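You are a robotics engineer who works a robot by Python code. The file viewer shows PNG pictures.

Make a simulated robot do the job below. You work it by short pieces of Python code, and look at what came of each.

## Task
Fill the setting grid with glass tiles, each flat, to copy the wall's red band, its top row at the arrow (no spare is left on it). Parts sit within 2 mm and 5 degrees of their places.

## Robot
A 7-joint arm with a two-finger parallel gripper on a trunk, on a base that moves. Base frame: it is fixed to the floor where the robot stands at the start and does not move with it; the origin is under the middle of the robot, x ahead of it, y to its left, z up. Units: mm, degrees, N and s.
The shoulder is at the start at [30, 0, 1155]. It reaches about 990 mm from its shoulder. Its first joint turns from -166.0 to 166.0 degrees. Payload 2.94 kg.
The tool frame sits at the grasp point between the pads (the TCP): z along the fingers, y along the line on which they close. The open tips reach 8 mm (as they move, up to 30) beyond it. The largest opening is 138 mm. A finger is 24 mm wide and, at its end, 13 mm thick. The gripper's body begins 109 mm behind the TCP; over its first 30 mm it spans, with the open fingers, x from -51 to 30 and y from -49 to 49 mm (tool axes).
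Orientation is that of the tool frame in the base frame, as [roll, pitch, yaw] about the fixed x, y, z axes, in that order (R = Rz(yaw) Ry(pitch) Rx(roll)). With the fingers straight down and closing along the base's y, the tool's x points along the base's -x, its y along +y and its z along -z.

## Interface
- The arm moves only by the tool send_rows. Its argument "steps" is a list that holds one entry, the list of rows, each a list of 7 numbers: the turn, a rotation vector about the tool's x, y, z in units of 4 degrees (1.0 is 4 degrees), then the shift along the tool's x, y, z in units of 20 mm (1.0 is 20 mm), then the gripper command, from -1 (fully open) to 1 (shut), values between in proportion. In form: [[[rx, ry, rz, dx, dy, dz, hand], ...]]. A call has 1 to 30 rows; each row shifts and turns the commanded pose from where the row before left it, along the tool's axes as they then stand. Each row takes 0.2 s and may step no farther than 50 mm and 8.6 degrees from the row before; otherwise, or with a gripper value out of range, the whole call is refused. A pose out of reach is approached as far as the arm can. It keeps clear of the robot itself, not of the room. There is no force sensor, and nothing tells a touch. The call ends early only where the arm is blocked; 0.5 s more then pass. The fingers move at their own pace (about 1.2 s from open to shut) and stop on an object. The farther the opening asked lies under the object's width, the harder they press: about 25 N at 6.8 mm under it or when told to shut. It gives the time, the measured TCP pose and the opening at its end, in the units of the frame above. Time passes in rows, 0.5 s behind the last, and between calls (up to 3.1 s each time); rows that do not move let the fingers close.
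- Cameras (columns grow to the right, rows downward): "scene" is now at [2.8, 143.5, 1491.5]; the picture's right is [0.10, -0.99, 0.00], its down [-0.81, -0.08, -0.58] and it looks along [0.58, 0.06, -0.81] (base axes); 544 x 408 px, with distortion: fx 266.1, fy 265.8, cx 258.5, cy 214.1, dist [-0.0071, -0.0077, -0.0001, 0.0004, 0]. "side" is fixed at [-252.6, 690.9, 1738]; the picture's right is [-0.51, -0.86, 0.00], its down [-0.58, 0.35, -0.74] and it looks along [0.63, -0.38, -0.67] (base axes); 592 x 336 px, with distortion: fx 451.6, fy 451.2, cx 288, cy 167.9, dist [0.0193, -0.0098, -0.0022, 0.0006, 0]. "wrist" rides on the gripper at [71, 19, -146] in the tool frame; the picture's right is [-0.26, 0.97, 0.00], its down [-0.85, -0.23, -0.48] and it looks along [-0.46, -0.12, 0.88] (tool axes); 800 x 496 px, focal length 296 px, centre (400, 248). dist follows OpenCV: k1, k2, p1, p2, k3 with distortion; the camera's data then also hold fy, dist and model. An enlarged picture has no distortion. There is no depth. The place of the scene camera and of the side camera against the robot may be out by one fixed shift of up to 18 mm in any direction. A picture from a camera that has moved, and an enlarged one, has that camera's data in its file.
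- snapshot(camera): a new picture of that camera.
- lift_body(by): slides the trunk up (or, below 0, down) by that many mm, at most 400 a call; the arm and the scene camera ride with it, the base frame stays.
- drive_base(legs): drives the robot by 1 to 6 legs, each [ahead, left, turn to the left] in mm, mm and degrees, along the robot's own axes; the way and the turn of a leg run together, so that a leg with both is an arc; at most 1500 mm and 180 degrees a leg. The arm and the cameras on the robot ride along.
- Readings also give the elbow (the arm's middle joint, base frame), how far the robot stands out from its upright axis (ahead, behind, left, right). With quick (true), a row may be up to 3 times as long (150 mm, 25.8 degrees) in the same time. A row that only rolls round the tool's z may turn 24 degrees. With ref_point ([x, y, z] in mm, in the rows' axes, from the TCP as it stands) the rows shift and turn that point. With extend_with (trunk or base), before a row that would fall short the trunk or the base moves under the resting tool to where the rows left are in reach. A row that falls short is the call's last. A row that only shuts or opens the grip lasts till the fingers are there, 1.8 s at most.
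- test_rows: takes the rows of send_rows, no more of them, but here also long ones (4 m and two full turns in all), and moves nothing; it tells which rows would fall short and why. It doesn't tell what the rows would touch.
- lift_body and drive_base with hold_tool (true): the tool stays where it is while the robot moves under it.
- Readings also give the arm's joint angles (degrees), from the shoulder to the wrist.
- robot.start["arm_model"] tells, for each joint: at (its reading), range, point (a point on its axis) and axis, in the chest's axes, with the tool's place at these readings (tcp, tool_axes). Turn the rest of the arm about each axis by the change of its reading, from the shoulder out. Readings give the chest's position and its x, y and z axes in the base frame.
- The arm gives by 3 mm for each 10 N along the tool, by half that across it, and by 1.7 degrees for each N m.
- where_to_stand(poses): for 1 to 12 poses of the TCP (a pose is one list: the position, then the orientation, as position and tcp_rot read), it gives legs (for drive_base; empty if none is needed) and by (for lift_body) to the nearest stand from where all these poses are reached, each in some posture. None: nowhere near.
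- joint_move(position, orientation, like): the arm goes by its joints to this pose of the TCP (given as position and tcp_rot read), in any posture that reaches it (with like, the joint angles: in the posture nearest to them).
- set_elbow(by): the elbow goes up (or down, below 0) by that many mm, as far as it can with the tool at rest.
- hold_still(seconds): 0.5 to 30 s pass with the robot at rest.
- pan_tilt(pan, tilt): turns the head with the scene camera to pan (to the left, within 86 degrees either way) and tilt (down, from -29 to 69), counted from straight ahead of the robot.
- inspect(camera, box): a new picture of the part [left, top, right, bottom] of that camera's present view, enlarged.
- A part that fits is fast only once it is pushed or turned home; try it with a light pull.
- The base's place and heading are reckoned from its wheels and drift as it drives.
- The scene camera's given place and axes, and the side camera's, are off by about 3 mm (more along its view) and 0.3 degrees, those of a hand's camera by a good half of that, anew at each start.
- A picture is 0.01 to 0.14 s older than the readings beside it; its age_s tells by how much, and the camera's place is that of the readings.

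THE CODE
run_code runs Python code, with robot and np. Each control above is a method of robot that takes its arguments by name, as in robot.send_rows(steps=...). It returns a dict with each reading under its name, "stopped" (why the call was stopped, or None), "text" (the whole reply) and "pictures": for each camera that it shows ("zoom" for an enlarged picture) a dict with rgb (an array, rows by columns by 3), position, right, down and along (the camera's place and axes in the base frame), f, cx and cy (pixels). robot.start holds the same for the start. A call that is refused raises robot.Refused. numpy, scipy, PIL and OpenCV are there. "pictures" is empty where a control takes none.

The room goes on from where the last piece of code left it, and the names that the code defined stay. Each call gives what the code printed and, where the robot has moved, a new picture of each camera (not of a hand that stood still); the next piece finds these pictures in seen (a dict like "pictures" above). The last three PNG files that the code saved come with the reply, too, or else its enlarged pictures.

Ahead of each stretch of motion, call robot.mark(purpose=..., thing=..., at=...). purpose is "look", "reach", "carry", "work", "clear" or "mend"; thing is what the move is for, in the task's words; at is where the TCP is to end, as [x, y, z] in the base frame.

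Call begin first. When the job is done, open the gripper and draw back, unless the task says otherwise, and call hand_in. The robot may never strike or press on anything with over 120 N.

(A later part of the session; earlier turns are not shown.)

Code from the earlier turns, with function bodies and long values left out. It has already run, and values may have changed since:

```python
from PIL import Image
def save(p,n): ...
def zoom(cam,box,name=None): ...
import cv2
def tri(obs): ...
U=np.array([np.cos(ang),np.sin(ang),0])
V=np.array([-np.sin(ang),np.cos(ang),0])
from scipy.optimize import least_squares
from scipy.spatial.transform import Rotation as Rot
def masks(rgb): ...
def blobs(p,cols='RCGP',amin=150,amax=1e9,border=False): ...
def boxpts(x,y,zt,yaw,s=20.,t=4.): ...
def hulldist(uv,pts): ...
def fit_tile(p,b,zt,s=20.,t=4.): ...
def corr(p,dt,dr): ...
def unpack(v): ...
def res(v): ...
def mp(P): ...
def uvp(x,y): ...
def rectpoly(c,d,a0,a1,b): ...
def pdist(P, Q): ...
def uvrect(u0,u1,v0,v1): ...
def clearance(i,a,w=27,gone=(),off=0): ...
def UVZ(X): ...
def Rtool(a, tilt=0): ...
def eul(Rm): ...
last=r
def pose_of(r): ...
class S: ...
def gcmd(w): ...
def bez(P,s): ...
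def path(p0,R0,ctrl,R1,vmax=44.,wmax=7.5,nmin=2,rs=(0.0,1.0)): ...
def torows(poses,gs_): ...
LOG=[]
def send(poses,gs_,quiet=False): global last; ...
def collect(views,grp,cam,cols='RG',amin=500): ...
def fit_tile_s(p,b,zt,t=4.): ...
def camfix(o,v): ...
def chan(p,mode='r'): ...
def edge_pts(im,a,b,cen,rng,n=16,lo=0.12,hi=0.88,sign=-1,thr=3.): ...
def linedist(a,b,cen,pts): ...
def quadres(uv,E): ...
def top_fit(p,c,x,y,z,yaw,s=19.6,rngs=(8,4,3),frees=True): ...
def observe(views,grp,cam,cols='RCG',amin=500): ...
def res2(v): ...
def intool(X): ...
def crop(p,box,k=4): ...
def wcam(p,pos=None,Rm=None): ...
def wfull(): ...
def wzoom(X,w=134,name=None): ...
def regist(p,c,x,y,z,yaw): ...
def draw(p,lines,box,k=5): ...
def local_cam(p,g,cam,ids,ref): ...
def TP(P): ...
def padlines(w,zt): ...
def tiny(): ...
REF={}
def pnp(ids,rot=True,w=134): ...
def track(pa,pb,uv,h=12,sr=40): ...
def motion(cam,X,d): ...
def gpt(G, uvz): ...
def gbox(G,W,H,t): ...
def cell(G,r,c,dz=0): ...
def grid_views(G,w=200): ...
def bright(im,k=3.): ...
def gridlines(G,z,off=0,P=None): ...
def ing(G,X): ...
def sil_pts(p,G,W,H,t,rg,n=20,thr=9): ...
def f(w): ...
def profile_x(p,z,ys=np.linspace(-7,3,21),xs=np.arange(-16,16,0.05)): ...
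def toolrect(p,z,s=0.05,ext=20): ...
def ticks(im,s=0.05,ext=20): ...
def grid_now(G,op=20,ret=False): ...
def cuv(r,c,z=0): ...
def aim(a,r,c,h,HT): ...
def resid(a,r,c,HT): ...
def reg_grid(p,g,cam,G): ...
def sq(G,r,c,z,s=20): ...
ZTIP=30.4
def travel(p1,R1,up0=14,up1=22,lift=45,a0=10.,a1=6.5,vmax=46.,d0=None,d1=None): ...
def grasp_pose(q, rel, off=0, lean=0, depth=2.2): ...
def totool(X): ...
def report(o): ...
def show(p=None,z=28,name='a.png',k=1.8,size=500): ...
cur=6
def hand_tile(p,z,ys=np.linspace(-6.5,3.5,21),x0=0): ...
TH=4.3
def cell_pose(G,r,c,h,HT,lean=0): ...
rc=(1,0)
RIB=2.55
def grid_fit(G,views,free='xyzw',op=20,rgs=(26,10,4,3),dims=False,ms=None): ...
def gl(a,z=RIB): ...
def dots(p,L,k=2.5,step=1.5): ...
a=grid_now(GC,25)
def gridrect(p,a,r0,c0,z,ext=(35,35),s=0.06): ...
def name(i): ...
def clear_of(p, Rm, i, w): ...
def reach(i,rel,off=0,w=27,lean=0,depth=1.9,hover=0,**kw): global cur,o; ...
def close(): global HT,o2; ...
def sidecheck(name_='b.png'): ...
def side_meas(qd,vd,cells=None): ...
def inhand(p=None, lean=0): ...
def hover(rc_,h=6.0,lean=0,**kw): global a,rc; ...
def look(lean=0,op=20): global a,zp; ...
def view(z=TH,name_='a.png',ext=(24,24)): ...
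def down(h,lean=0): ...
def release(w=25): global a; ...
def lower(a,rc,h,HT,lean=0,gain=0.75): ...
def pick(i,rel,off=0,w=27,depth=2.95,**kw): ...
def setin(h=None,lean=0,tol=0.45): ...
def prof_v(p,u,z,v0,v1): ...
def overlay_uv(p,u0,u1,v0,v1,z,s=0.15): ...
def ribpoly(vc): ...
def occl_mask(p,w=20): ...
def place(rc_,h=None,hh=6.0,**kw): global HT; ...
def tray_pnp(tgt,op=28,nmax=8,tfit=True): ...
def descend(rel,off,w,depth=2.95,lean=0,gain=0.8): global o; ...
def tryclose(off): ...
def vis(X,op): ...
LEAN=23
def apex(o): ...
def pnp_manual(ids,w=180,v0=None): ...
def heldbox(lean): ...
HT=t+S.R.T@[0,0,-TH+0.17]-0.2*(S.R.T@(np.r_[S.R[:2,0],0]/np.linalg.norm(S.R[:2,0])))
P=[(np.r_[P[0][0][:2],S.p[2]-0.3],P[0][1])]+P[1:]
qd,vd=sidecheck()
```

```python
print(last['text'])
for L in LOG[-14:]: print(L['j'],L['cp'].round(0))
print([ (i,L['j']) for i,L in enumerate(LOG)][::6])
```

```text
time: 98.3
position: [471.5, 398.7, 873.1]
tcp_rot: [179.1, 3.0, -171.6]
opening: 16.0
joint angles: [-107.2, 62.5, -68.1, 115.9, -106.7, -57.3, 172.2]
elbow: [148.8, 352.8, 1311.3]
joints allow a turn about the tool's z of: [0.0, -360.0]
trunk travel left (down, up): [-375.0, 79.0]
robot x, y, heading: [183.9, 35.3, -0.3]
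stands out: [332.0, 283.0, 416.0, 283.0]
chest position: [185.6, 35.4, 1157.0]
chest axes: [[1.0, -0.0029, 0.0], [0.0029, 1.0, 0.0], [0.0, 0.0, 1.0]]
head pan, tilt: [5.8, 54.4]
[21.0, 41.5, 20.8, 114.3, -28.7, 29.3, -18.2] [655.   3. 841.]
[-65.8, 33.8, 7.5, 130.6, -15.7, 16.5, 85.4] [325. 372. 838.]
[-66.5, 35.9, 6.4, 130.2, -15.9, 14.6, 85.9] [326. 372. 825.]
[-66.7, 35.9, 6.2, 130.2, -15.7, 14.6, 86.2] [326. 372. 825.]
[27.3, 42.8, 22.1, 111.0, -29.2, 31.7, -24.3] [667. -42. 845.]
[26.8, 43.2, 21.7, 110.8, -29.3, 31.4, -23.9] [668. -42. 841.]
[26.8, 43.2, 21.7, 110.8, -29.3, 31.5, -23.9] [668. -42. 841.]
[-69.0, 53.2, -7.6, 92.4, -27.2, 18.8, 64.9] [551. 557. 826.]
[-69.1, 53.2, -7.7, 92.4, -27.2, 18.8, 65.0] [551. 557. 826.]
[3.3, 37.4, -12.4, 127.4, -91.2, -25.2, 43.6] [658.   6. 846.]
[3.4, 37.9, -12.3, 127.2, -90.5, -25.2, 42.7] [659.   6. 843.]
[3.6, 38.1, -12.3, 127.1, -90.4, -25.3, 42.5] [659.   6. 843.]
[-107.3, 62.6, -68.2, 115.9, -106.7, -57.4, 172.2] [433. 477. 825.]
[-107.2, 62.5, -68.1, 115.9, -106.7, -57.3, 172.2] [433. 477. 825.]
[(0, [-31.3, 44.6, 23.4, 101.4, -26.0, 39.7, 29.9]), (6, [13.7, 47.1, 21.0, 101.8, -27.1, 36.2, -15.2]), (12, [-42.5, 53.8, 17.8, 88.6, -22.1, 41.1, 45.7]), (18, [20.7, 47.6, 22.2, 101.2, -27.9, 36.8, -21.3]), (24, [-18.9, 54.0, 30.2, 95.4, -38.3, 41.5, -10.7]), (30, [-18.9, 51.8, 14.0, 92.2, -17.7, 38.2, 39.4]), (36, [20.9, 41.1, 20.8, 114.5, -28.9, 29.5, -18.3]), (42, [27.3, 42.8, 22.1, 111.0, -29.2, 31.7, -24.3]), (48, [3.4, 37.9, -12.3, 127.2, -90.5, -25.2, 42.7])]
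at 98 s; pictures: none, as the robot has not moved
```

```python
AM=robot.start['arm_model'];q0=np.array(AM['at']);AP=np.array(AM['point']);AX=np.array(AM['axis']);AX/=np.linalg.norm(AX,axis=1,keepdims=True)
CH=np.array([184.9,33.4,1154.7]);CR=Rot.from_rotvec([0,0,0.0029]).as_matrix();TA=np.array(AM['tool_axes']).T;LIM=np.array(AM['range'])
def fk(q):
    Rm=np.eye(3);t=np.zeros(3);pts=[]
    for k in range(7):
        pts.append(Rm@AP[k]+t);Rk=Rot.from_rotvec(AX[k]*np.radians(q[k]-q0[k])).as_matrix();t=t+Rm@(AP[k]-Rk@AP[k]);Rm=Rm@Rk
    return CH+CR@(Rm@np.array(AM['tcp'])+t),CR@Rm@TA,CH+np.array(pts)@CR.T
def ik(p,Rm,like,w=0.02):
    f=lambda q:(lambda a_:np.r_[a_[0]-p,np.degrees(Rot.from_matrix(a_[1]@Rm.T).as_rotvec())*5,(q-like)*w])(fk(q))
    return least_squares(f,like,bounds=(LIM[:,0]-1,LIM[:,1]+1)).x
qn=np.array(last['joint angles']);print(fk(qn)[0],last['position'])
pg,Rg=grasp_pose(REF[2],-35,0,0,2.95)
for zt_ in (880,920):
  for like in ([-50,42,10,108,-20,32,66],[-70,42,-10,108,10,32,70],[-60,42,0,108,-5,32,66]):
    qt=ik(np.r_[pg[:2],zt_],Rg,np.array(like,float));tr=[fk(qn+(qt-qn)*s) for s in np.linspace(0,1,11)]
    tips=np.array([p+Rm@[0,0,30] for p,Rm,_ in tr]);el=np.array([t[2][3] for t in tr])
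    print(zt_,qt.round(0));print('  tip u',(tips@U).round(0),'\n  tip v',(tips@V).round(0),'\n  tip z',tips[:,2].round(0),'\n  tilt',np.round([np.degrees(np.arccos(-t[1][2,2])) for t in tr]))
```

```text
[468.48084889 401.94494063 872.52690188] [471.5, 398.7, 873.1]
880 [-53.  40.  14. 103. -14.  38.  71.]
code84:17: RuntimeWarning: invalid value encountered in arccos
  print(zt_,qt.round(0));print('  tip u',(tips@U).round(0),'\n  tip v',(tips@V).round(0),'\n  tip z',tips[:,2].round(0),'\n  tilt',np.round([np.degrees(np.arccos(-t[1][2,2])) for t in tr]))
  tip u [-17. -37. -50. -55. -52. -45. -39. -38. -47. -67. -98.] 
  tip v [619. 662. 701. 733. 755. 765. 762. 746. 717. 680. 637.] 
  tip z [843. 820. 807. 802. 800. 801. 802. 804. 811. 825. 850.] 
  tilt [ 3. 11. 18. 24. 28. 29. 28. 24. 18. 10. nan]
880 [-67.  40.  -5. 103.   5.  37.  56.]
  tip u [-17. -43. -57. -58. -48. -33. -19. -14. -24. -52. -98.] 
  tip v [619. 674. 723. 763. 790. 800. 793. 770. 733. 687. 637.] 
  tip z [843. 832. 832. 839. 845. 848. 846. 841. 835. 836. 850.] 
  tilt [ 3. 13. 22. 30. 34. 36. 35. 30. 22. 12. nan]
880 [-61.  40.   4. 103.  -4.  37.  63.]
  tip u [-17. -40. -54. -57. -51. -40. -29. -26. -35. -59. -98.] 
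  tip v [619. 668. 713. 749. 774. 785. 780. 759. 727. 684. 637.] 
  tip z [843. 826. 821. 821. 824. 826. 825. 824. 824. 831. 850.] 
  tilt [ 3. 12. 20. 27. 31. 33. 31. 27. 20. 11. nan]
920 [-52.  36.  15. 103. -13.  43.  70.]
  tip u [-17. -38. -51. -56. -52. -44. -37. -36. -45. -66. -98.] 
  tip v [619. 665. 707. 741. 765. 776. 772. 753. 723. 683. 637.] 
  tip z [843. 822. 813. 812. 815. 820. 826. 832. 842. 860. 890.] 
  tilt [ 3. 11. 19. 25. 29. 31. 29. 25. 19. 10. nan]
920 [-68.  35.  -6. 103.   5.  42.  56.]
  tip u [-17. -44. -58. -58. -46. -29. -15. -10. -21. -51. -98.] 
  tip v [619. 677. 730. 771. 799. 809. 801. 775. 737. 689. 637.] 
  tip z [843. 836. 841. 852. 864. 871. 873. 870. 868. 872. 890.] 
  tilt [ 3. 14. 24. 31. 36. 38. 36. 31. 23. 12. nan]
920 [-60.  35.   4. 103.  -3.  42.  62.]
  tip u [-17. -41. -55. -57. -50. -37. -26. -22. -33. -58. -98.] 
  tip v [619. 671. 719. 757. 783. 794. 788. 766. 731. 687. 637.] 
  tip z [843. 829. 828. 833. 841. 847. 850. 852. 856. 867. 890.] 
  tilt [ 3. 13. 21. 28. 33. 34. 33. 28. 21. 11. nan]
at 98 s; pictures: none, as the robot has not moved
```

```python
Lg=[L for L in LOG if np.linalg.norm(L['p']-L['cp'])<6]
OFF=np.mean([L['p']-L['cp'] for L in Lg],0);OFFR=np.mean([Rot.from_matrix(L['R']@L['cR'].T).as_rotvec() for L in Lg],0);print(OFF.round(2),np.degrees(OFFR).round(2))
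S.p,S.R=pose_of(last);S.p=S.p-OFF;print('az now',np.degrees(np.arctan2(S.R[1,1],S.R[0,1])))
pg,Rg=grasp_pose(REF[3],-7,8,0,2.95);print(pg@U,pg@V)
for A_,azA in ((U*-10+V*540+[0,0,935],105),(U*-10+V*540+[0,0,935],90),(U*20+V*540+[0,0,935],120)):
    P=path(S.p,S.R,[S.p+[0,0,35],A_],Rtool(azA),vmax=35)
    print(azA,robot.test_rows(steps=[torows(P,gcmd(27))])['text'])
    qa=qn.copy()
    for p_,R_ in P: qa=ik(p_,R_,qa,0.05)
    qt=ik(np.r_[pg[:2],915],Rg,np.array([-50,35,10,115,-18,28,45.]));tr=[fk(qa+(qt-qa)*s) for s in np.linspace(0,1,11)]
    tips=np.array([p+Rm@[0,0,30] for p,Rm,_ in tr]);print(qa.round(0),qt.round(0));print('  tip u',(tips@U).round(0),'\n  tip v',(tips@V).round(0),'\n  tip z',tips[:,2].round(0))
tiny()
```

```text
[ 0.73  0.4  -0.69] [-0.08 -0.03 -0.03]
az now 98.4471062244012
-11.60216248882676 571.4045151324983
105 would fall short: row 2, 3, 4, 5, 6 (row 2: the arm would meet the robot's body; short by 16.0 mm and 1.0 degrees; another posture of the arm reaches the last pose; with extend_with the robot looks for a place from which the rows are in reach)
[-119.   53.  -78.  128. -116.  -60.  167.] [-43.  26.  15. 122. -13.  33.  36.]
  tip u [-10. -24. -30. -27. -16.   0.  16.  25.  25.  13. -12.] 
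  tip v [540. 584. 625. 659. 683. 694. 692. 676. 649. 613. 571.] 
  tip z [905. 877. 859. 849. 845. 843. 843. 845. 851. 863. 885.]
90 would fall short: row 1, 2, 3, 4, 5, 6 (row 1: the arm would meet the robot's body; short by 5.0 mm and 0.0 degrees; another posture of the arm reaches the last pose; with extend_with the robot looks for a place from which the rows are in reach)
[-121.   82.  -95.  128.  -99.  -89.  173.] [-43.  26.  15. 122. -13.  33.  36.]
  tip u [-10.   8.  22.  34.  46.  55.  59.  55.  41.  18. -12.] 
  tip v [540. 585. 622. 652. 672. 681. 679. 665. 642. 611. 571.] 
  tip z [905. 861. 825. 799. 782. 775. 777. 788. 809. 842. 885.]
120 every row is in reach
[-115.   50.  -77.  129. -118.  -57.  149.] [-43.  26.  15. 122. -13.  33.  36.]
  tip u [ 20.   5.  -3.  -2.   6.  19.  30.  36.  32.  16. -12.] 
  tip v [540. 585. 626. 659. 683. 694. 691. 675. 648. 612. 571.] 
  tip z [905. 880. 864. 855. 851. 849. 848. 850. 854. 865. 885.]
at 98 s; pictures: scene, wrist, side, z.png
```

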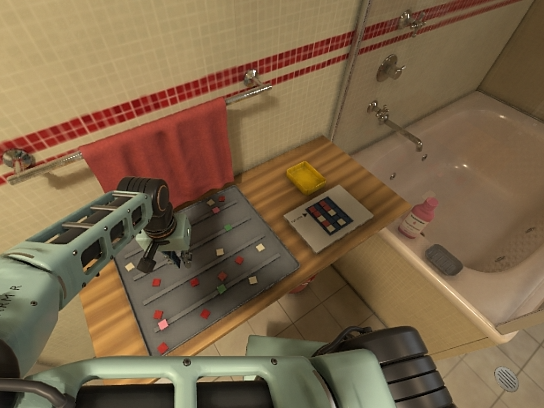

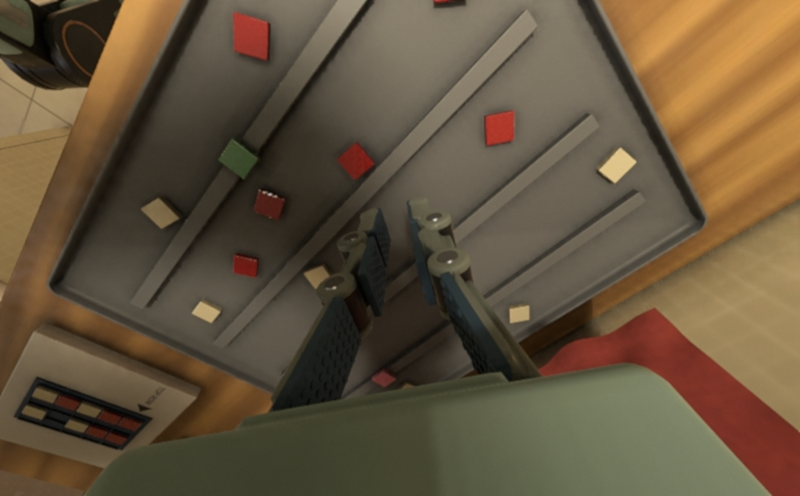

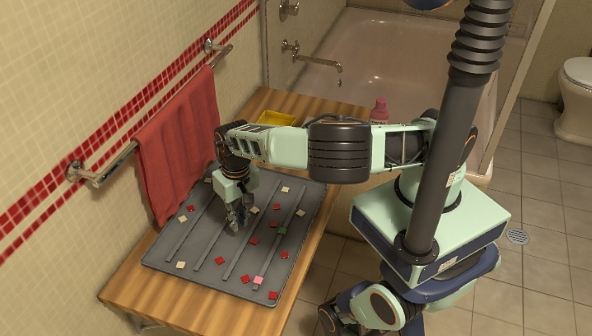

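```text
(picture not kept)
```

```python
A_=U*20+V*540+[0,0,935]
P=path(S.p,S.R,[S.p+[0,0,35],A_],Rtool(120),vmax=35)
robot.mark(purpose='mend',thing='arm posture, for the next red glass tile',at=A_.tolist())
r=send(P,gcmd(27));print(r['text'])
qa=np.array(r['joint angles']);pg,Rg=grasp_pose(REF[2],-35,0,0,2.95)
qt=ik(np.r_[pg[:2],915]+OFF,Rg,np.array([-50,36,15,104,-15,42,70.]));tr=[fk(qa+(qt-qa)*s) for s in np.linspace(0,1,11)]
tips=np.array([p+Rm@[0,0,30] for p,Rm,_ in tr]);print(qa.round(0),qt.round(0));print('  tip u',(tips@U).round(0),'\n  tip v',(tips@V).round(0),'\n  tip z',tips[:,2].round(0))
```

```text
t 100.0 n 6 cmd [432.25 324.29 935.  ] err [-0.05  1.21  0.6 ] [-0.24  0.21  0.1 ] open 27.4 stopped None
time: 100.0
position: [432.2, 325.5, 935.6]
tcp_rot: [-179.9, -0.3, -149.9]
opening: 27.4
joint angles: [-110.1, 39.0, -67.8, 128.8, -128.5, -48.0, 157.3]
elbow: [164.8, 269.2, 1427.6]
joints allow a turn about the tool's z of: [0.0, -360.0]
trunk travel left (down, up): [-375.0, 79.0]
robot x, y, heading: [183.9, 35.3, -0.3]
stands out: [298.0, 283.0, 350.0, 283.0]
chest position: [186.5, 33.7, 1154.3]
chest axes: [[1.0, -0.0029, 0.0001], [0.0029, 1.0, 0.0001], [-0.0001, -0.0001, 1.0]]
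head pan, tilt: [5.8, 54.4]
[-110.   39.  -68.  129. -128.  -48.  157.] [-51.  37.  16. 103. -14.  42.  71.]
  tip u [ 17. -15. -37. -49. -50. -43. -35. -32. -39. -61. -97.] 
  tip v [539. 600. 656. 702. 737. 757. 761. 748. 721. 682. 638.] 
  tip z [905. 891. 885. 885. 886. 886. 882. 876. 870. 871. 884.]
at 100 s; pictures: scene, wrist, side
```

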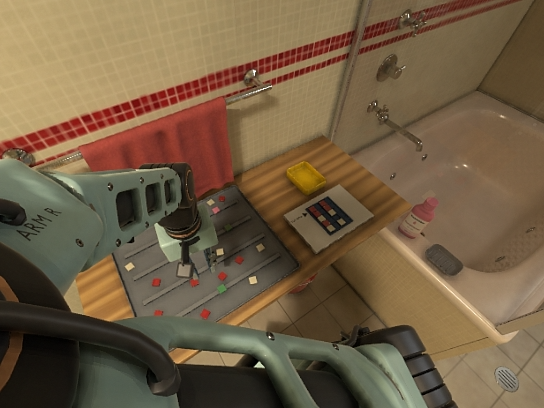

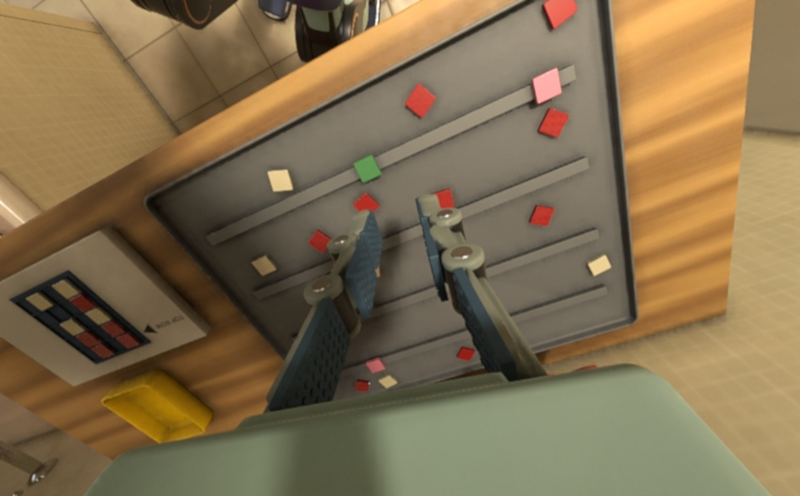

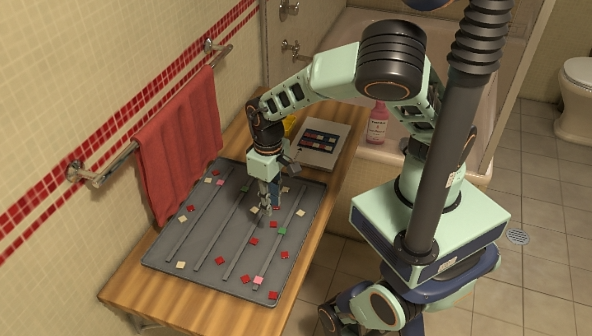

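```python
pg,Rg=grasp_pose(REF[24],19,-1.5,0,2.95)
qt=ik(np.r_[pg[:2],915]+OFF,Rg,np.array([-30,25,18,125,-20,28,0.]));tr=[fk(qa+(qt-qa)*s) for s in np.linspace(0,1,11)]
tips=np.array([p+Rm@[0,0,30] for p,Rm,_ in tr]);print(qa.round(0),qt.round(0));print('  tip u',(tips@U).round(0),'\n  tip v',(tips@V).round(0),'\n  tip z',tips[:,2].round(0))
cam_=np.array([p+Rm@[90,20,-146] for p,Rm,_ in tr]);print(cam_[:,2].round(0),(cam_@V).round(0))
```

```text
[-110.   39.  -68.  129. -128.  -48.  157.] [-29.  23.  19. 128. -15.  30.   3.]
  tip u [17. -1. -6.  2. 19. 42. 65. 82. 89. 82. 62.] 
  tip v [539. 579. 618. 650. 672. 681. 676. 658. 629. 593. 555.] 
  tip z [905. 886. 876. 872. 871. 870. 869. 867. 868. 872. 884.]
[1081. 1053. 1028. 1009.  996.  991.  992. 1000. 1014. 1035. 1060.] [454. 472. 490. 506. 518. 523. 521. 511. 497. 480. 463.]
at 100 s; pictures: none, as the robot has not moved
```

```python
pe=np.r_[pg[:2],915]
robot.mark(purpose='mend',thing='arm posture, for the next red glass tile',at=pe.tolist())
r=robot.joint_move(position=(pe+OFF).tolist(),orientation=eul(Rot.from_rotvec(OFFR).as_matrix()@Rg),like=qt.tolist());last=r;print(r['text'])
S.p,S.R=pe.copy(),Rg.copy();cur=24
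o=tray_pnp(cur,27,nmax=12);report(o)
_send=send
def send(poses,gs_,quiet=False):
    if len(poses)>6:
        tx=robot.test_rows(steps=[torows(poses,gs_)])['text']
        if 'every row is in reach' not in tx: raise RuntimeError(tx)
    r=_send(poses,gs_,quiet)
    if r['stopped'] or np.linalg.norm(np.array(r['position'])-S.p-OFF)>7: print(r['text']);raise RuntimeError('arm is off its aim')
    if len(poses)>6: print('joints',r['joint angles'])
    return r
save(robot.snapshot(camera='side')['pictures']['side'],'a.png')
```

```text
time: 103.6
position: [470.0, 300.4, 914.5]
tcp_rot: [-180.0, -0.4, -122.2]
opening: 27.4
joint angles: [-29.4, 23.5, 19.5, 128.3, -15.3, 30.5, 2.7]
elbow: [359.6, 127.3, 1470.3]
trunk travel left (down, up): [-375.0, 79.0]
robot x, y, heading: [183.9, 35.3, -0.3]
stands out: [339.0, 283.0, 322.0, 283.0]
chest position: [185.8, 33.1, 1155.1]
chest axes: [[1.0, -0.0029, -0.0001], [0.0029, 1.0, 0.0], [0.0001, 0.0, 1.0]]
head pan, tilt: [5.8, 54.4]
refs [27, 25, 3, 26, 23, 17, 2, 1, 5, 0, 10, 13, 11] rms 0.08 sz 0.15 cam err [-0.36 -0.73 -0.15 -0.2   0.11  0.19] | map in tool [ -0.26  -0.08 116.88] seen in tool [ -0.23  -0.14 116.88] yaw off -0.5 [16, 16, 16, 16]
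at 104 s; pictures: scene, wrist, side, a.png
```

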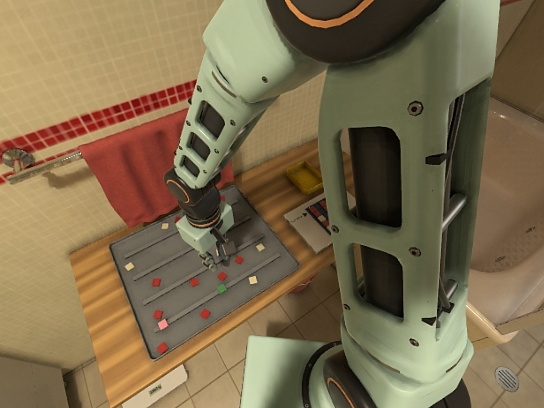

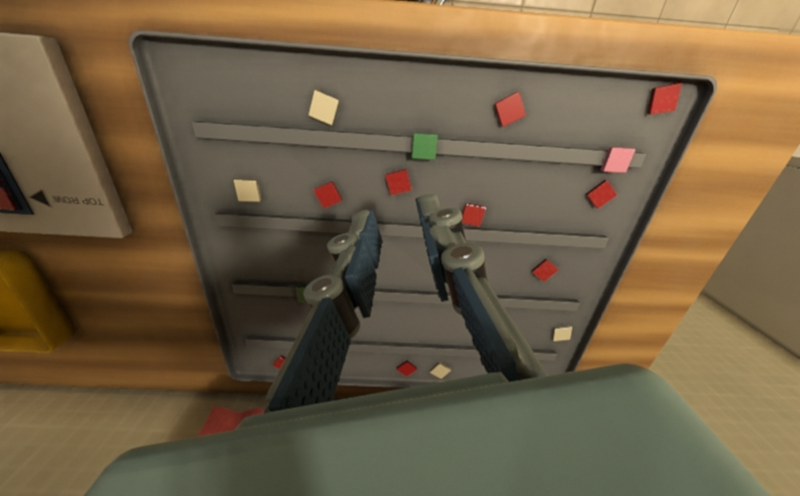

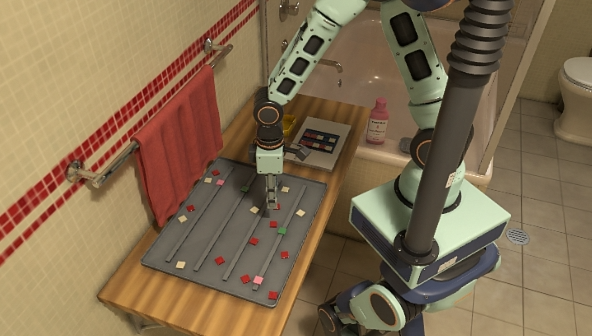

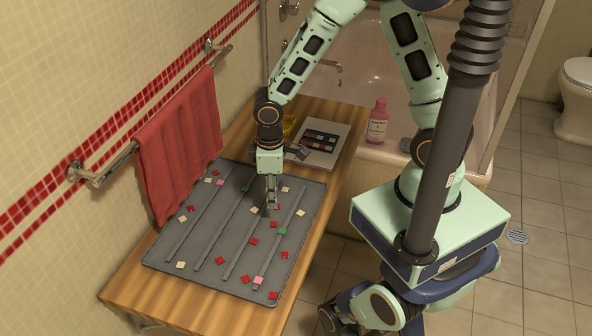

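```python
def tryclose(off):
    t=totool(o['q'])
    if len(o['ids'])>=2 and 't' in o and 26.3<t[2]<27.95 and abs(t[1])<2.5 and abs(t[0]+off)<2.5: close();show(z=HT[2]-TH,size=400)
    else: print('NOT closed');show(z=t[2])
def pick(i,rel,off=0,w=27,depth=2.9,**kw):
    reach(i,rel,off,w,depth=depth,**kw);tryclose(off)
q=REF[24].copy();q[:2]=0.5*(q[:2]+o['q'][:2]);p1,R1=grasp_pose(q,19,-0.3,0,2.9);print(clear_of(p1,R1,24,27))
robot.mark(purpose='reach',thing=name(cur),at=p1.tolist())
P=[(p1+[0,0,dz_],R1) for dz_ in (80,58,34,15,4,0)];send(P,S.g)
o=tray_pnp(cur,27);report(o);tryclose(-0.3);qd,vd=sidecheck();print(side_meas(qd,vd))
```

```text
[(np.float64(4.8), 't27'), (np.float64(8.8), 'rib0')]
t 105.2 n 6 cmd [468.92 300.48 825.2 ] err [ 1.58  0.02 -1.9 ] [-0.34  0.21  0.18] open 27.4 stopped None
refs [27, 25, 3, 26, 23, 17, 2, 1, 5] rms 0.06 sz 0.14 cam err [-0.26 -0.83 -0.68 -0.14  0.02  0.13] | map in tool [-0.02  0.31 26.68] seen in tool [-0.11  0.12 26.68] yaw off -0.7 [0, 16, 16, 16]
t 105.9 n 1 cmd [468.92 300.48 825.2 ] err [ 1.58  0.02 -1.9 ] [-0.34  0.21  0.18] open 19.8 stopped None
HT [-0.1   0.1  30.99] top z before/after 26.68 26.69
{(0, 0): array([ 0.53,  0.31, -1.5 , 19.67]), (1, 0): array([ 0.97, -0.05,  0.21, 19.56]), (1, 2): array([ 0.43, -0.06,  0.15, 19.56]), (2, 0): array([ 0.77, -0.02,  0.1 , 19.46]), (0, 2): array([ 0.87,  0.16, -0.25, 19.61]), (2, 2): array([ 0.77, -0.1 , -0.02, 19.5 ]), (4, 0): array([ 0.65,  0.35,  0.17, 19.52]), (4, 2): array([ 0.43,  0.16, -0.16, 19.52]), (3, 0): array([ 0.77,  0.2 ,  0.29, 19.57])}
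at 106 s; pictures: scene, wrist, side, a.png, b.png
```

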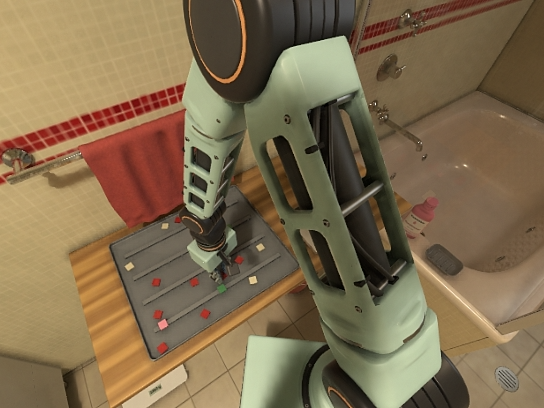

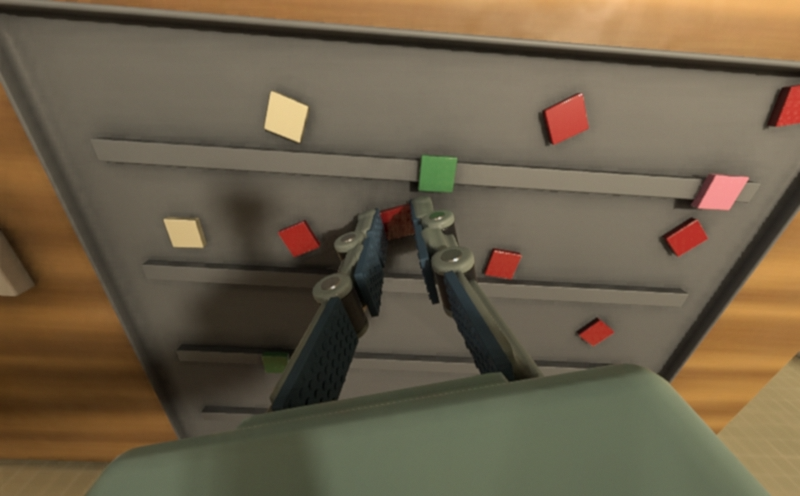

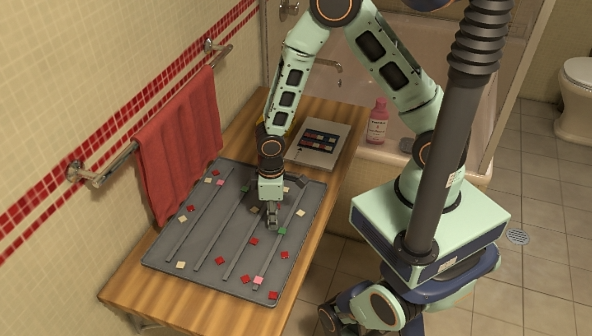

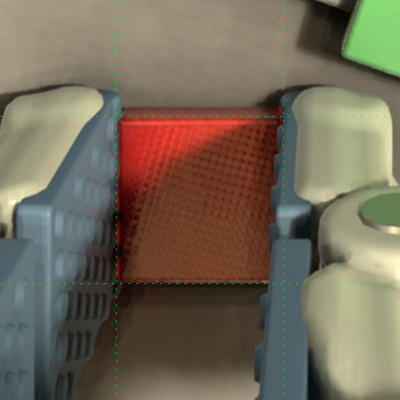

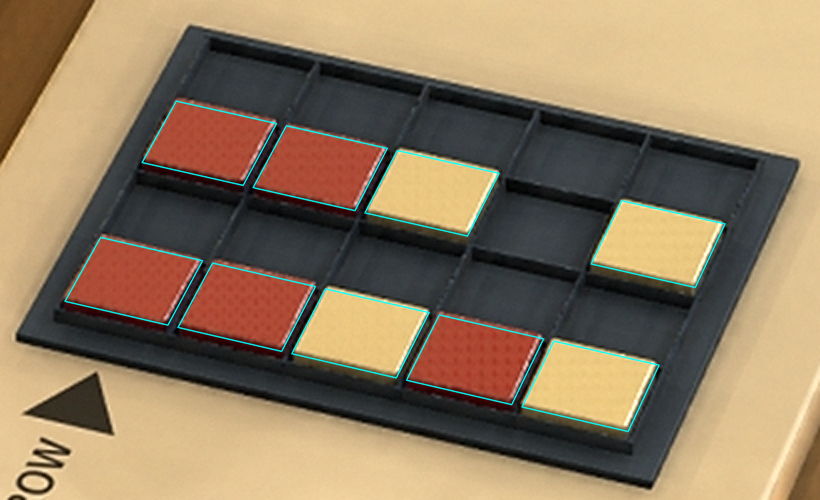

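```python
place((3,2),hh=7.0)
```

```text
t 109.6 n 16 cmd [689.62 -24.01 845.24] err [0.98 0.01 0.46] [ 0.   0.  -0.1] open 19.8 stopped None
joints [16.5, 42.9, 12.5, 106.6, -16.1, 32.2, -32.4]
grid [-50.97   0.03  -0.1 ] [0.03 0.09] off [-0.42  0.06 -0.84] resid [0.31 0.29 7.84] inhand [ -0.18 218.4   -0.09 261.7 ]
t 110.6 n 3 cmd [689.24 -24.02 839.97] err [1.16 0.52 0.13] [0.   0.   0.13] open 19.8 stopped None
grid [-51.32   0.03  -0.08] [0.03 0.09] off [ 0.24  0.12 -1.31] resid [-0.29 -0.47  3.05] inhand [ -0.18  58.7   -0.04 278.04]
NOT released
at 111 s; pictures: scene, wrist, side, a.png
```

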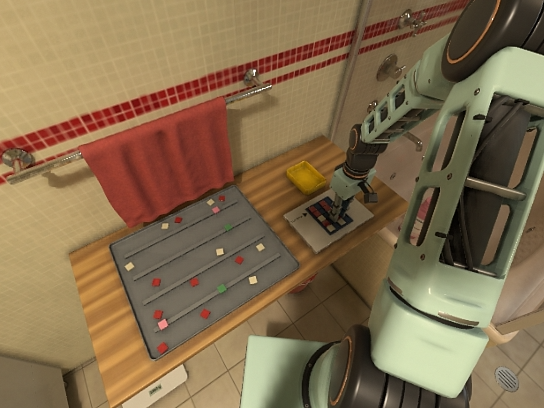

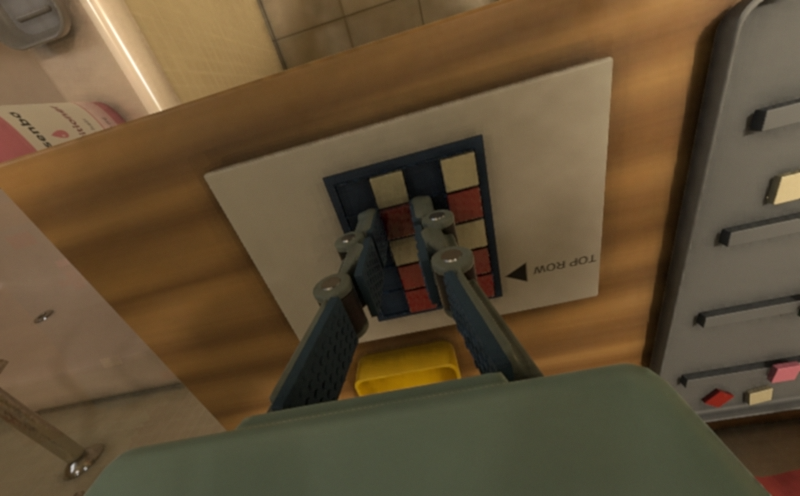

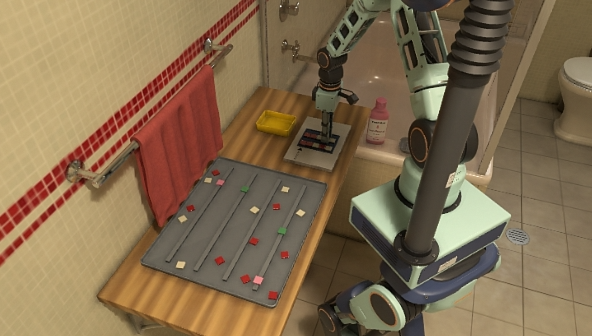

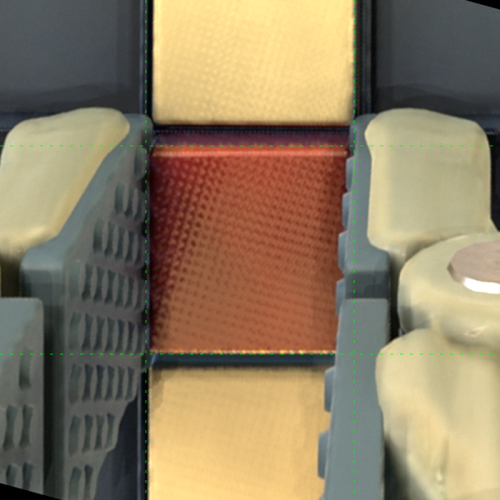

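```python
def trim(h,lean=0,gain=0.85):
    e=resid(a,*rc,HT);p1=S.p-gain*(e[0]*U+e[1]*V)+[0,0,gain*(h-e[2])]
    robot.mark(purpose='carry',thing=name(cur),at=p1.tolist());send([(p1,S.R)],S.g);look(lean)
def maybe_release(h,tol=0.42):
    e=resid(a,*rc,HT);ih,_=inhand(zp)
    inside=e[2]<RIB-0.55 and np.abs(e[:2]).max()<0.8 and abs(ih[2])<0.3
    if inside or (np.abs(e[:2]).max()<tol and e[2]<h+0.9 and abs(ih[2])<0.4): release();return True
    print('NOT released');show(zp,z=HT[2]-TH);return False
trim(2.3);maybe_release(2.3)
```

```text
t 110.9 n 1 cmd [689.71 -23.96 839.34] err [0.69 0.46 0.66] [-0.08 -0.06  0.13] open 19.8 stopped None
grid [-51.31   0.02  -0.07] [0.03 0.1 ] off [ 0.68  0.16 -1.84] resid [-0.29 -0.43  2.94] inhand [ -0.18  48.03  -0.04 264.84]
NOT released
at 111 s; pictures: scene, wrist, side, a.png
```

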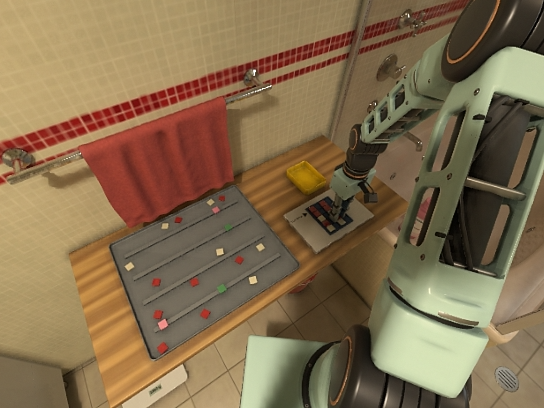

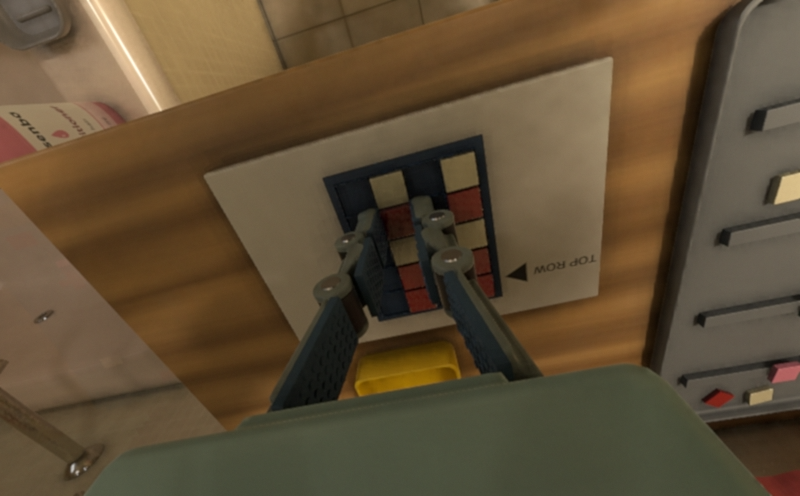

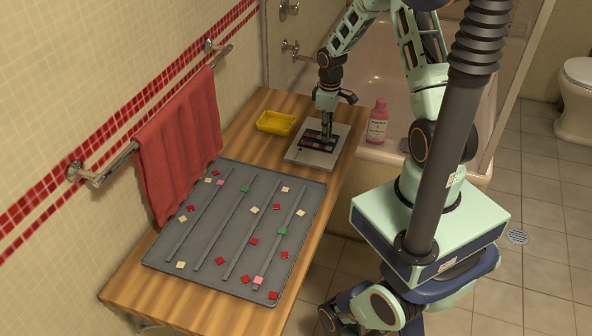

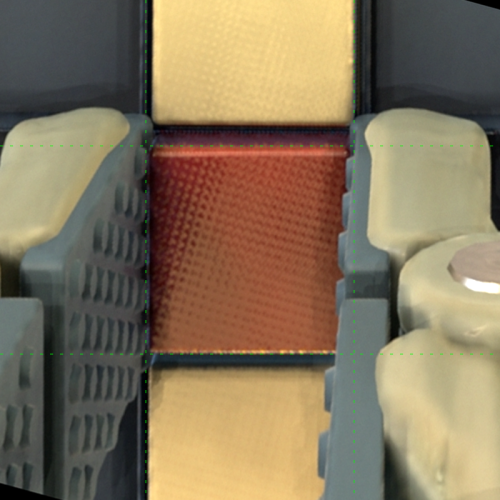

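```python
p0=S.p.copy();robot.mark(purpose='carry',thing=name(cur),at=p0.tolist())
send([(p0+[0,0,2.2],S.R),(p0+[0,0,1.5],S.R),(p0+[0,0,0.3],S.R)],S.g);look();maybe_release(2.3)
```

```text
t 111.7 n 3 cmd [689.71 -23.96 839.64] err [0.29 1.06 1.66] [0.   0.   0.13] open 19.8 stopped None
grid [-51.32   0.03  -0.1 ] [0.03 0.09] off [-0.06  0.11 -1.61] resid [0.14 0.17 3.01] inhand [ -0.08  73.12  -0.04 291.86]
t 112.3 n 1 cmd [689.71 -23.96 839.64] err [0.49 0.76 1.36] [-0.08 -0.06  0.13] open 25.2 stopped None
after release resid [0.46 0.14 2.72]
at 112 s; pictures: scene, wrist, side, a.png
```

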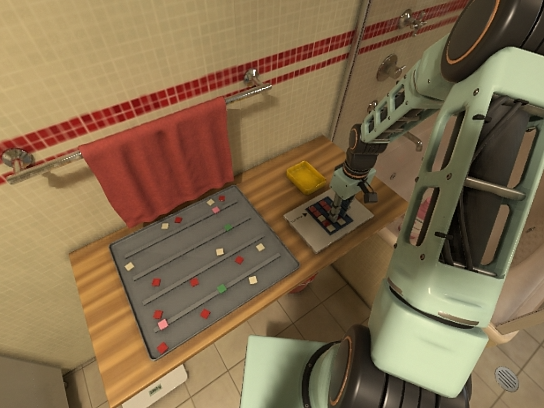

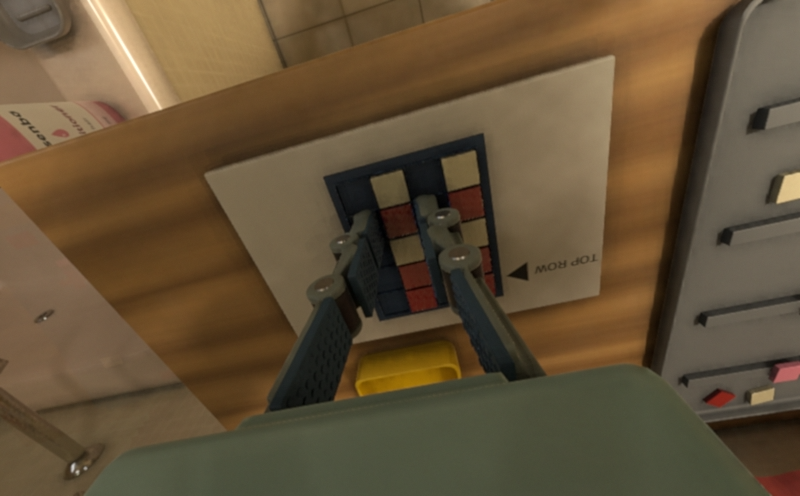

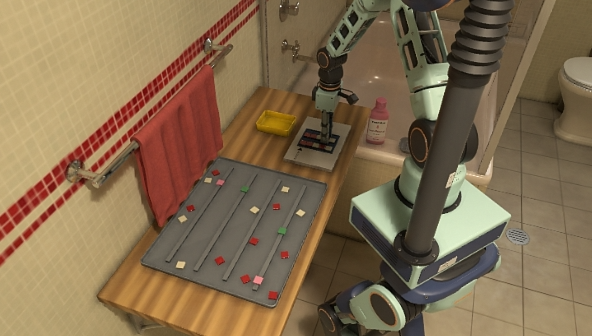

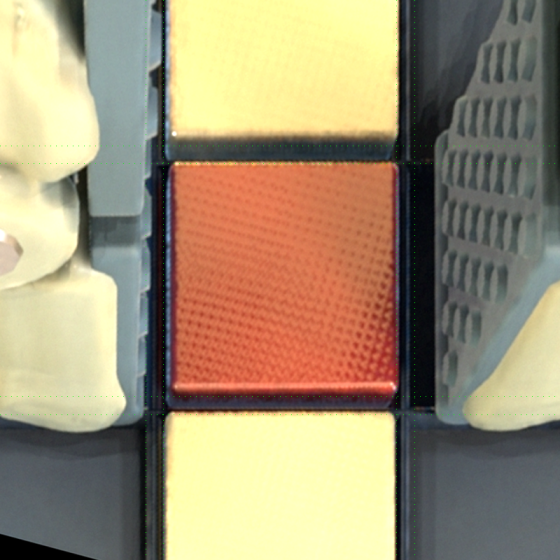

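```python
pick(17,2,off=0,w=27,depth=2.6)
```

```text
clear [(np.float64(11.0), 'rib1'), (np.float64(28.0), 'rimR')] V 568.6
t 115.4 n 13 cmd [567.2  203.01 825.5 ] err [ 0.7  -1.21 -1.  ] [-0.15 -0.13 -0.07] open 27.0 stopped None
joints [-18.1, 38.2, 8.8, 123.9, -17.1, 19.0, 0.6]
refs [25, 26, 16, 27, 3] rms 0.07 sz 0.40 cam err [-0.89 -1.17 -0.48 -0.12 -0.07 -0.04] | map in tool [-1.52  0.76 27.34] seen in tool [-1.54  0.92 27.34] yaw off -0.2 [16, 16, 0, 16]
t 116.1 n 1 cmd [567.2  203.01 825.5 ] err [ 0.6  -1.11 -0.8 ] [-0.08 -0.07 -0.07] open 19.2 stopped None
HT [-1.58  0.1  31.74] top z before/after 27.34 27.54
at 116 s; pictures: scene, wrist, side, a.png
```

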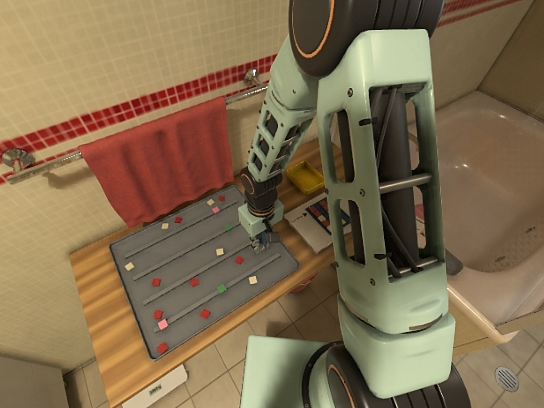

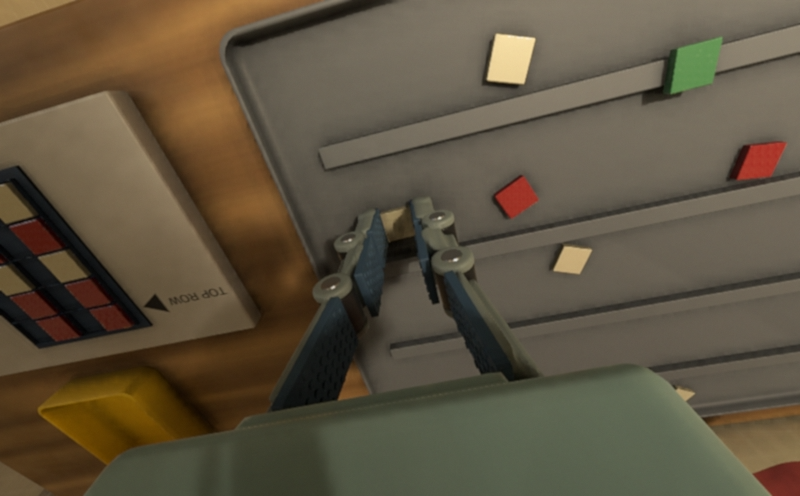

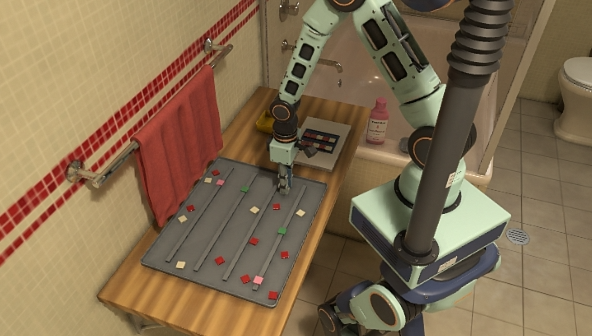

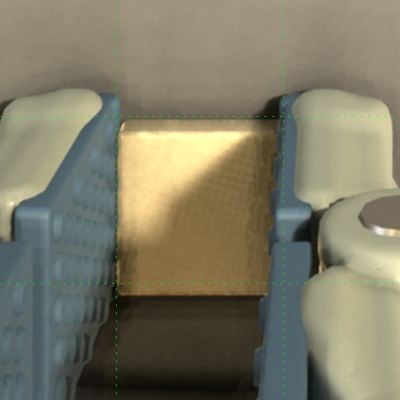

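```python
def setin(h=None,lean=0):
    h=5.25-(HT[2]-ZTIP) if h is None else h
    down(h,lean)
    if not maybe_release(h,0.36): pass
def place(rc_,h=None,hh=7.5,**kw):
    global HT
    hover(rc_,hh,**kw);ih,_=inhand(zp)
    if last['opening']>18.6 and abs(ih[0])<0.5 and abs(ih[2])<0.5 and a['e'][1]<1.2:
        HT[0]+=(ih[0]+ih[2])/2*0.7;setin(h)
    else: print('CHECK');show(zp,z=HT[2]-TH)
place((2,3))
```

```text
t 119.0 n 13 cmd [718.72 -28.22 846.49] err [-0.62 -1.28 -0.09] [-0.02 -0.14 -0.2 ] open 19.2 stopped None
joints [16.1, 45.5, 12.4, 100.4, -15.5, 35.7, -33.6]
grid [-51.07  -0.06  -0.15] [0.05 0.17] off [ 0.62  0.83 -0.35] resid [ 0.25 -1.    7.85] inhand [ -0.31 263.23  -0.19 364.17]
t 119.9 n 3 cmd [719.06 -27.72 842.64] err [ 0.64 -0.18  0.86] [-0.08 -0.06 -0.3 ] open 19.2 stopped None
grid [-50.98  -0.09  -0.13] [0.05 0.2 ] off [ 0.48  0.74 -0.83] resid [ 0.09 -0.08  4.48] inhand [ -0.11 222.31  -0.04 344.08]
t 120.4 n 1 cmd [719.06 -27.72 842.64] err [ 0.64 -0.18  0.96] [-0.02 -0.14 -0.3 ] open 25.3 stopped None
after release resid [ 0.08 -0.06  4.63]
at 120 s; pictures: scene, wrist, side, a.png
```

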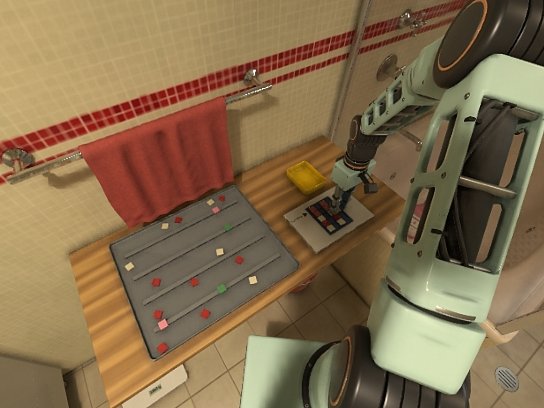

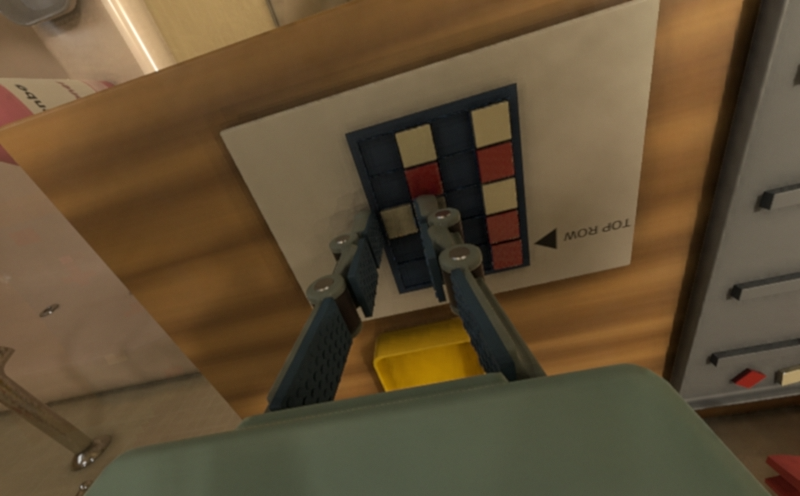

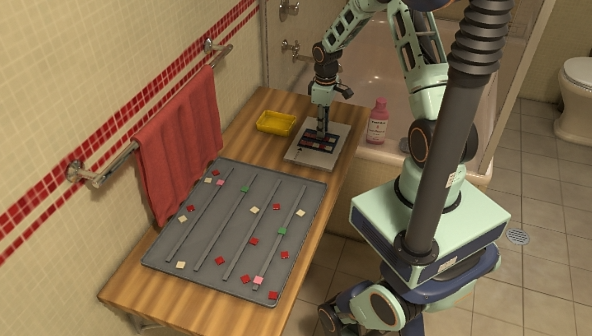

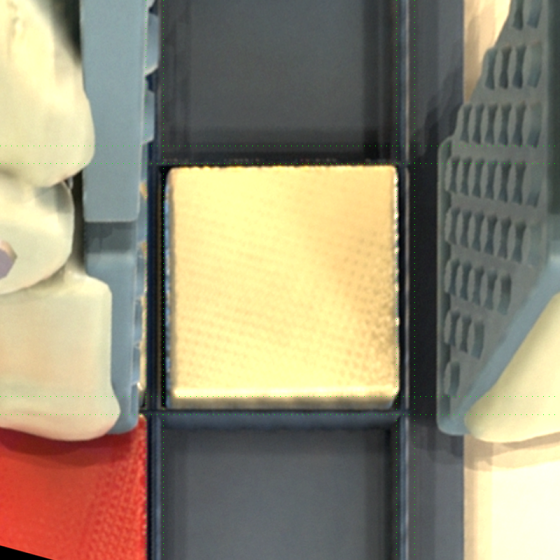

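```python
pick(25,26,off=3,w=27,depth=2.7)
```

```text
clear [(np.float64(4.2), 'rib1'), (np.float64(18.4), 'rib0')] V 565.8
t 123.8 n 15 cmd [519.98 256.9  825.4 ] err [ 1.02  1.1  -1.6 ] [-0.36 -0.06 -0.16] open 27.3 stopped None
joints [-25.8, 37.7, 12.1, 126.1, -24.6, 18.4, -6.4]
refs [26, 27, 3, 23, 1] rms 0.09 sz 0.37 cam err [-0.86 -0.13 -0.39 -0.19 -0.1  -0.28] | map in tool [-3.98  0.14 27.19] seen in tool [-4.07 -0.06 27.19] yaw off 0.0 [0, 16, 16, 16]
t 124.5 n 1 cmd [519.98 256.9  825.4 ] err [ 0.92  1.   -1.6 ] [-0.36 -0.06 -0.16] open 19.7 stopped None
HT [-4.07  0.1  31.36] top z before/after 27.19 26.93
at 125 s; pictures: scene, wrist, side, a.png
```

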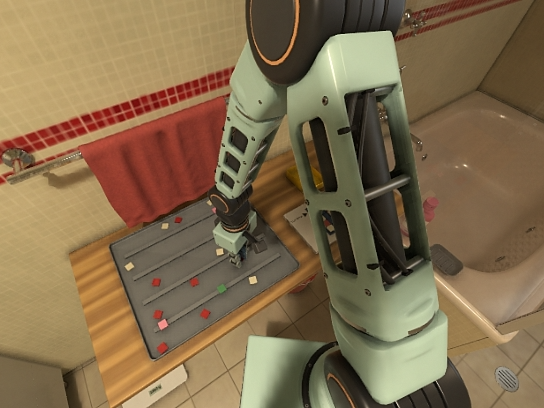

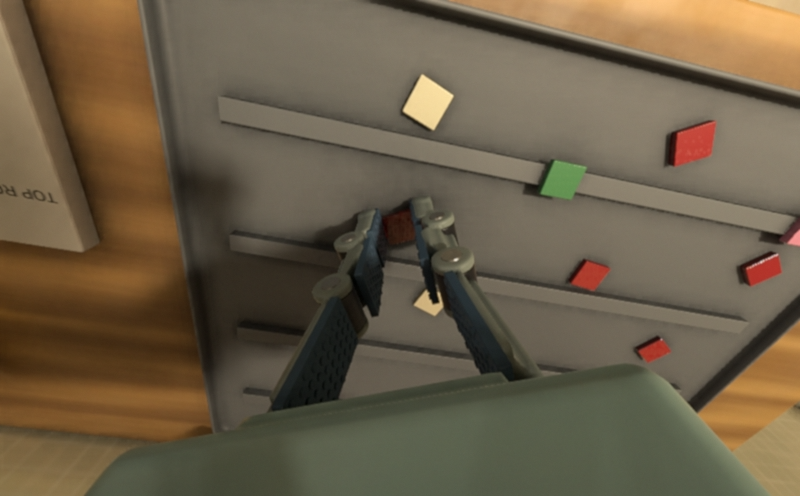

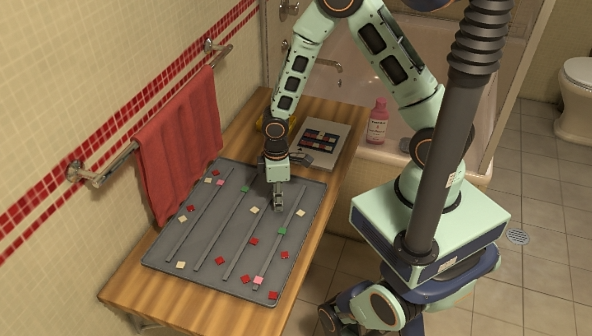

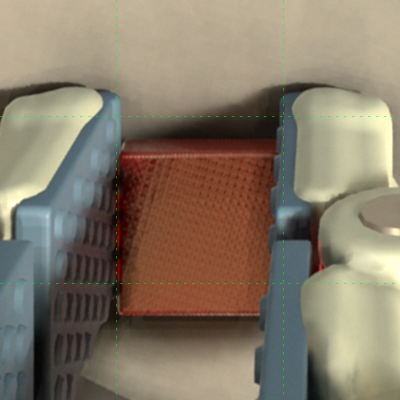

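```python
place((0,3))
```

```text
t 128.0 n 15 cmd [750.32  -2.81 846.11] err [ 1.48 -0.99 -0.31] [-0.31 -0.25  0.2 ] open 19.7 stopped None
joints [13.2, 48.8, 13.3, 93.6, -16.2, 39.1, -30.8]
grid [-51.33   0.07  -0.19] [0.06 0.2 ] off [0.01 0.81 0.35] resid [ 0.63 -0.52  7.15] inhand [ -0.22 134.9   -0.14 379.22]
t 128.8 n 3 cmd [750.24  -2.27 843.16] err [ 0.76  0.67 -0.96] [-0.17 -0.27  0.3 ] open 19.7 stopped None
grid [-51.43   0.07  -0.2 ] [0.06 0.19] off [-0.06  0.6  -0.18] resid [0.04 0.07 4.73] inhand [ -0.07  99.65   0.01 340.64]
t 129.4 n 1 cmd [750.24  -2.27 843.16] err [ 0.66  0.57 -1.06] [-0.17 -0.27 -0.3 ] open 25.0 stopped None
after release resid [ 0.1  -0.01  4.52]
at 129 s; pictures: scene, wrist, side, a.png
```

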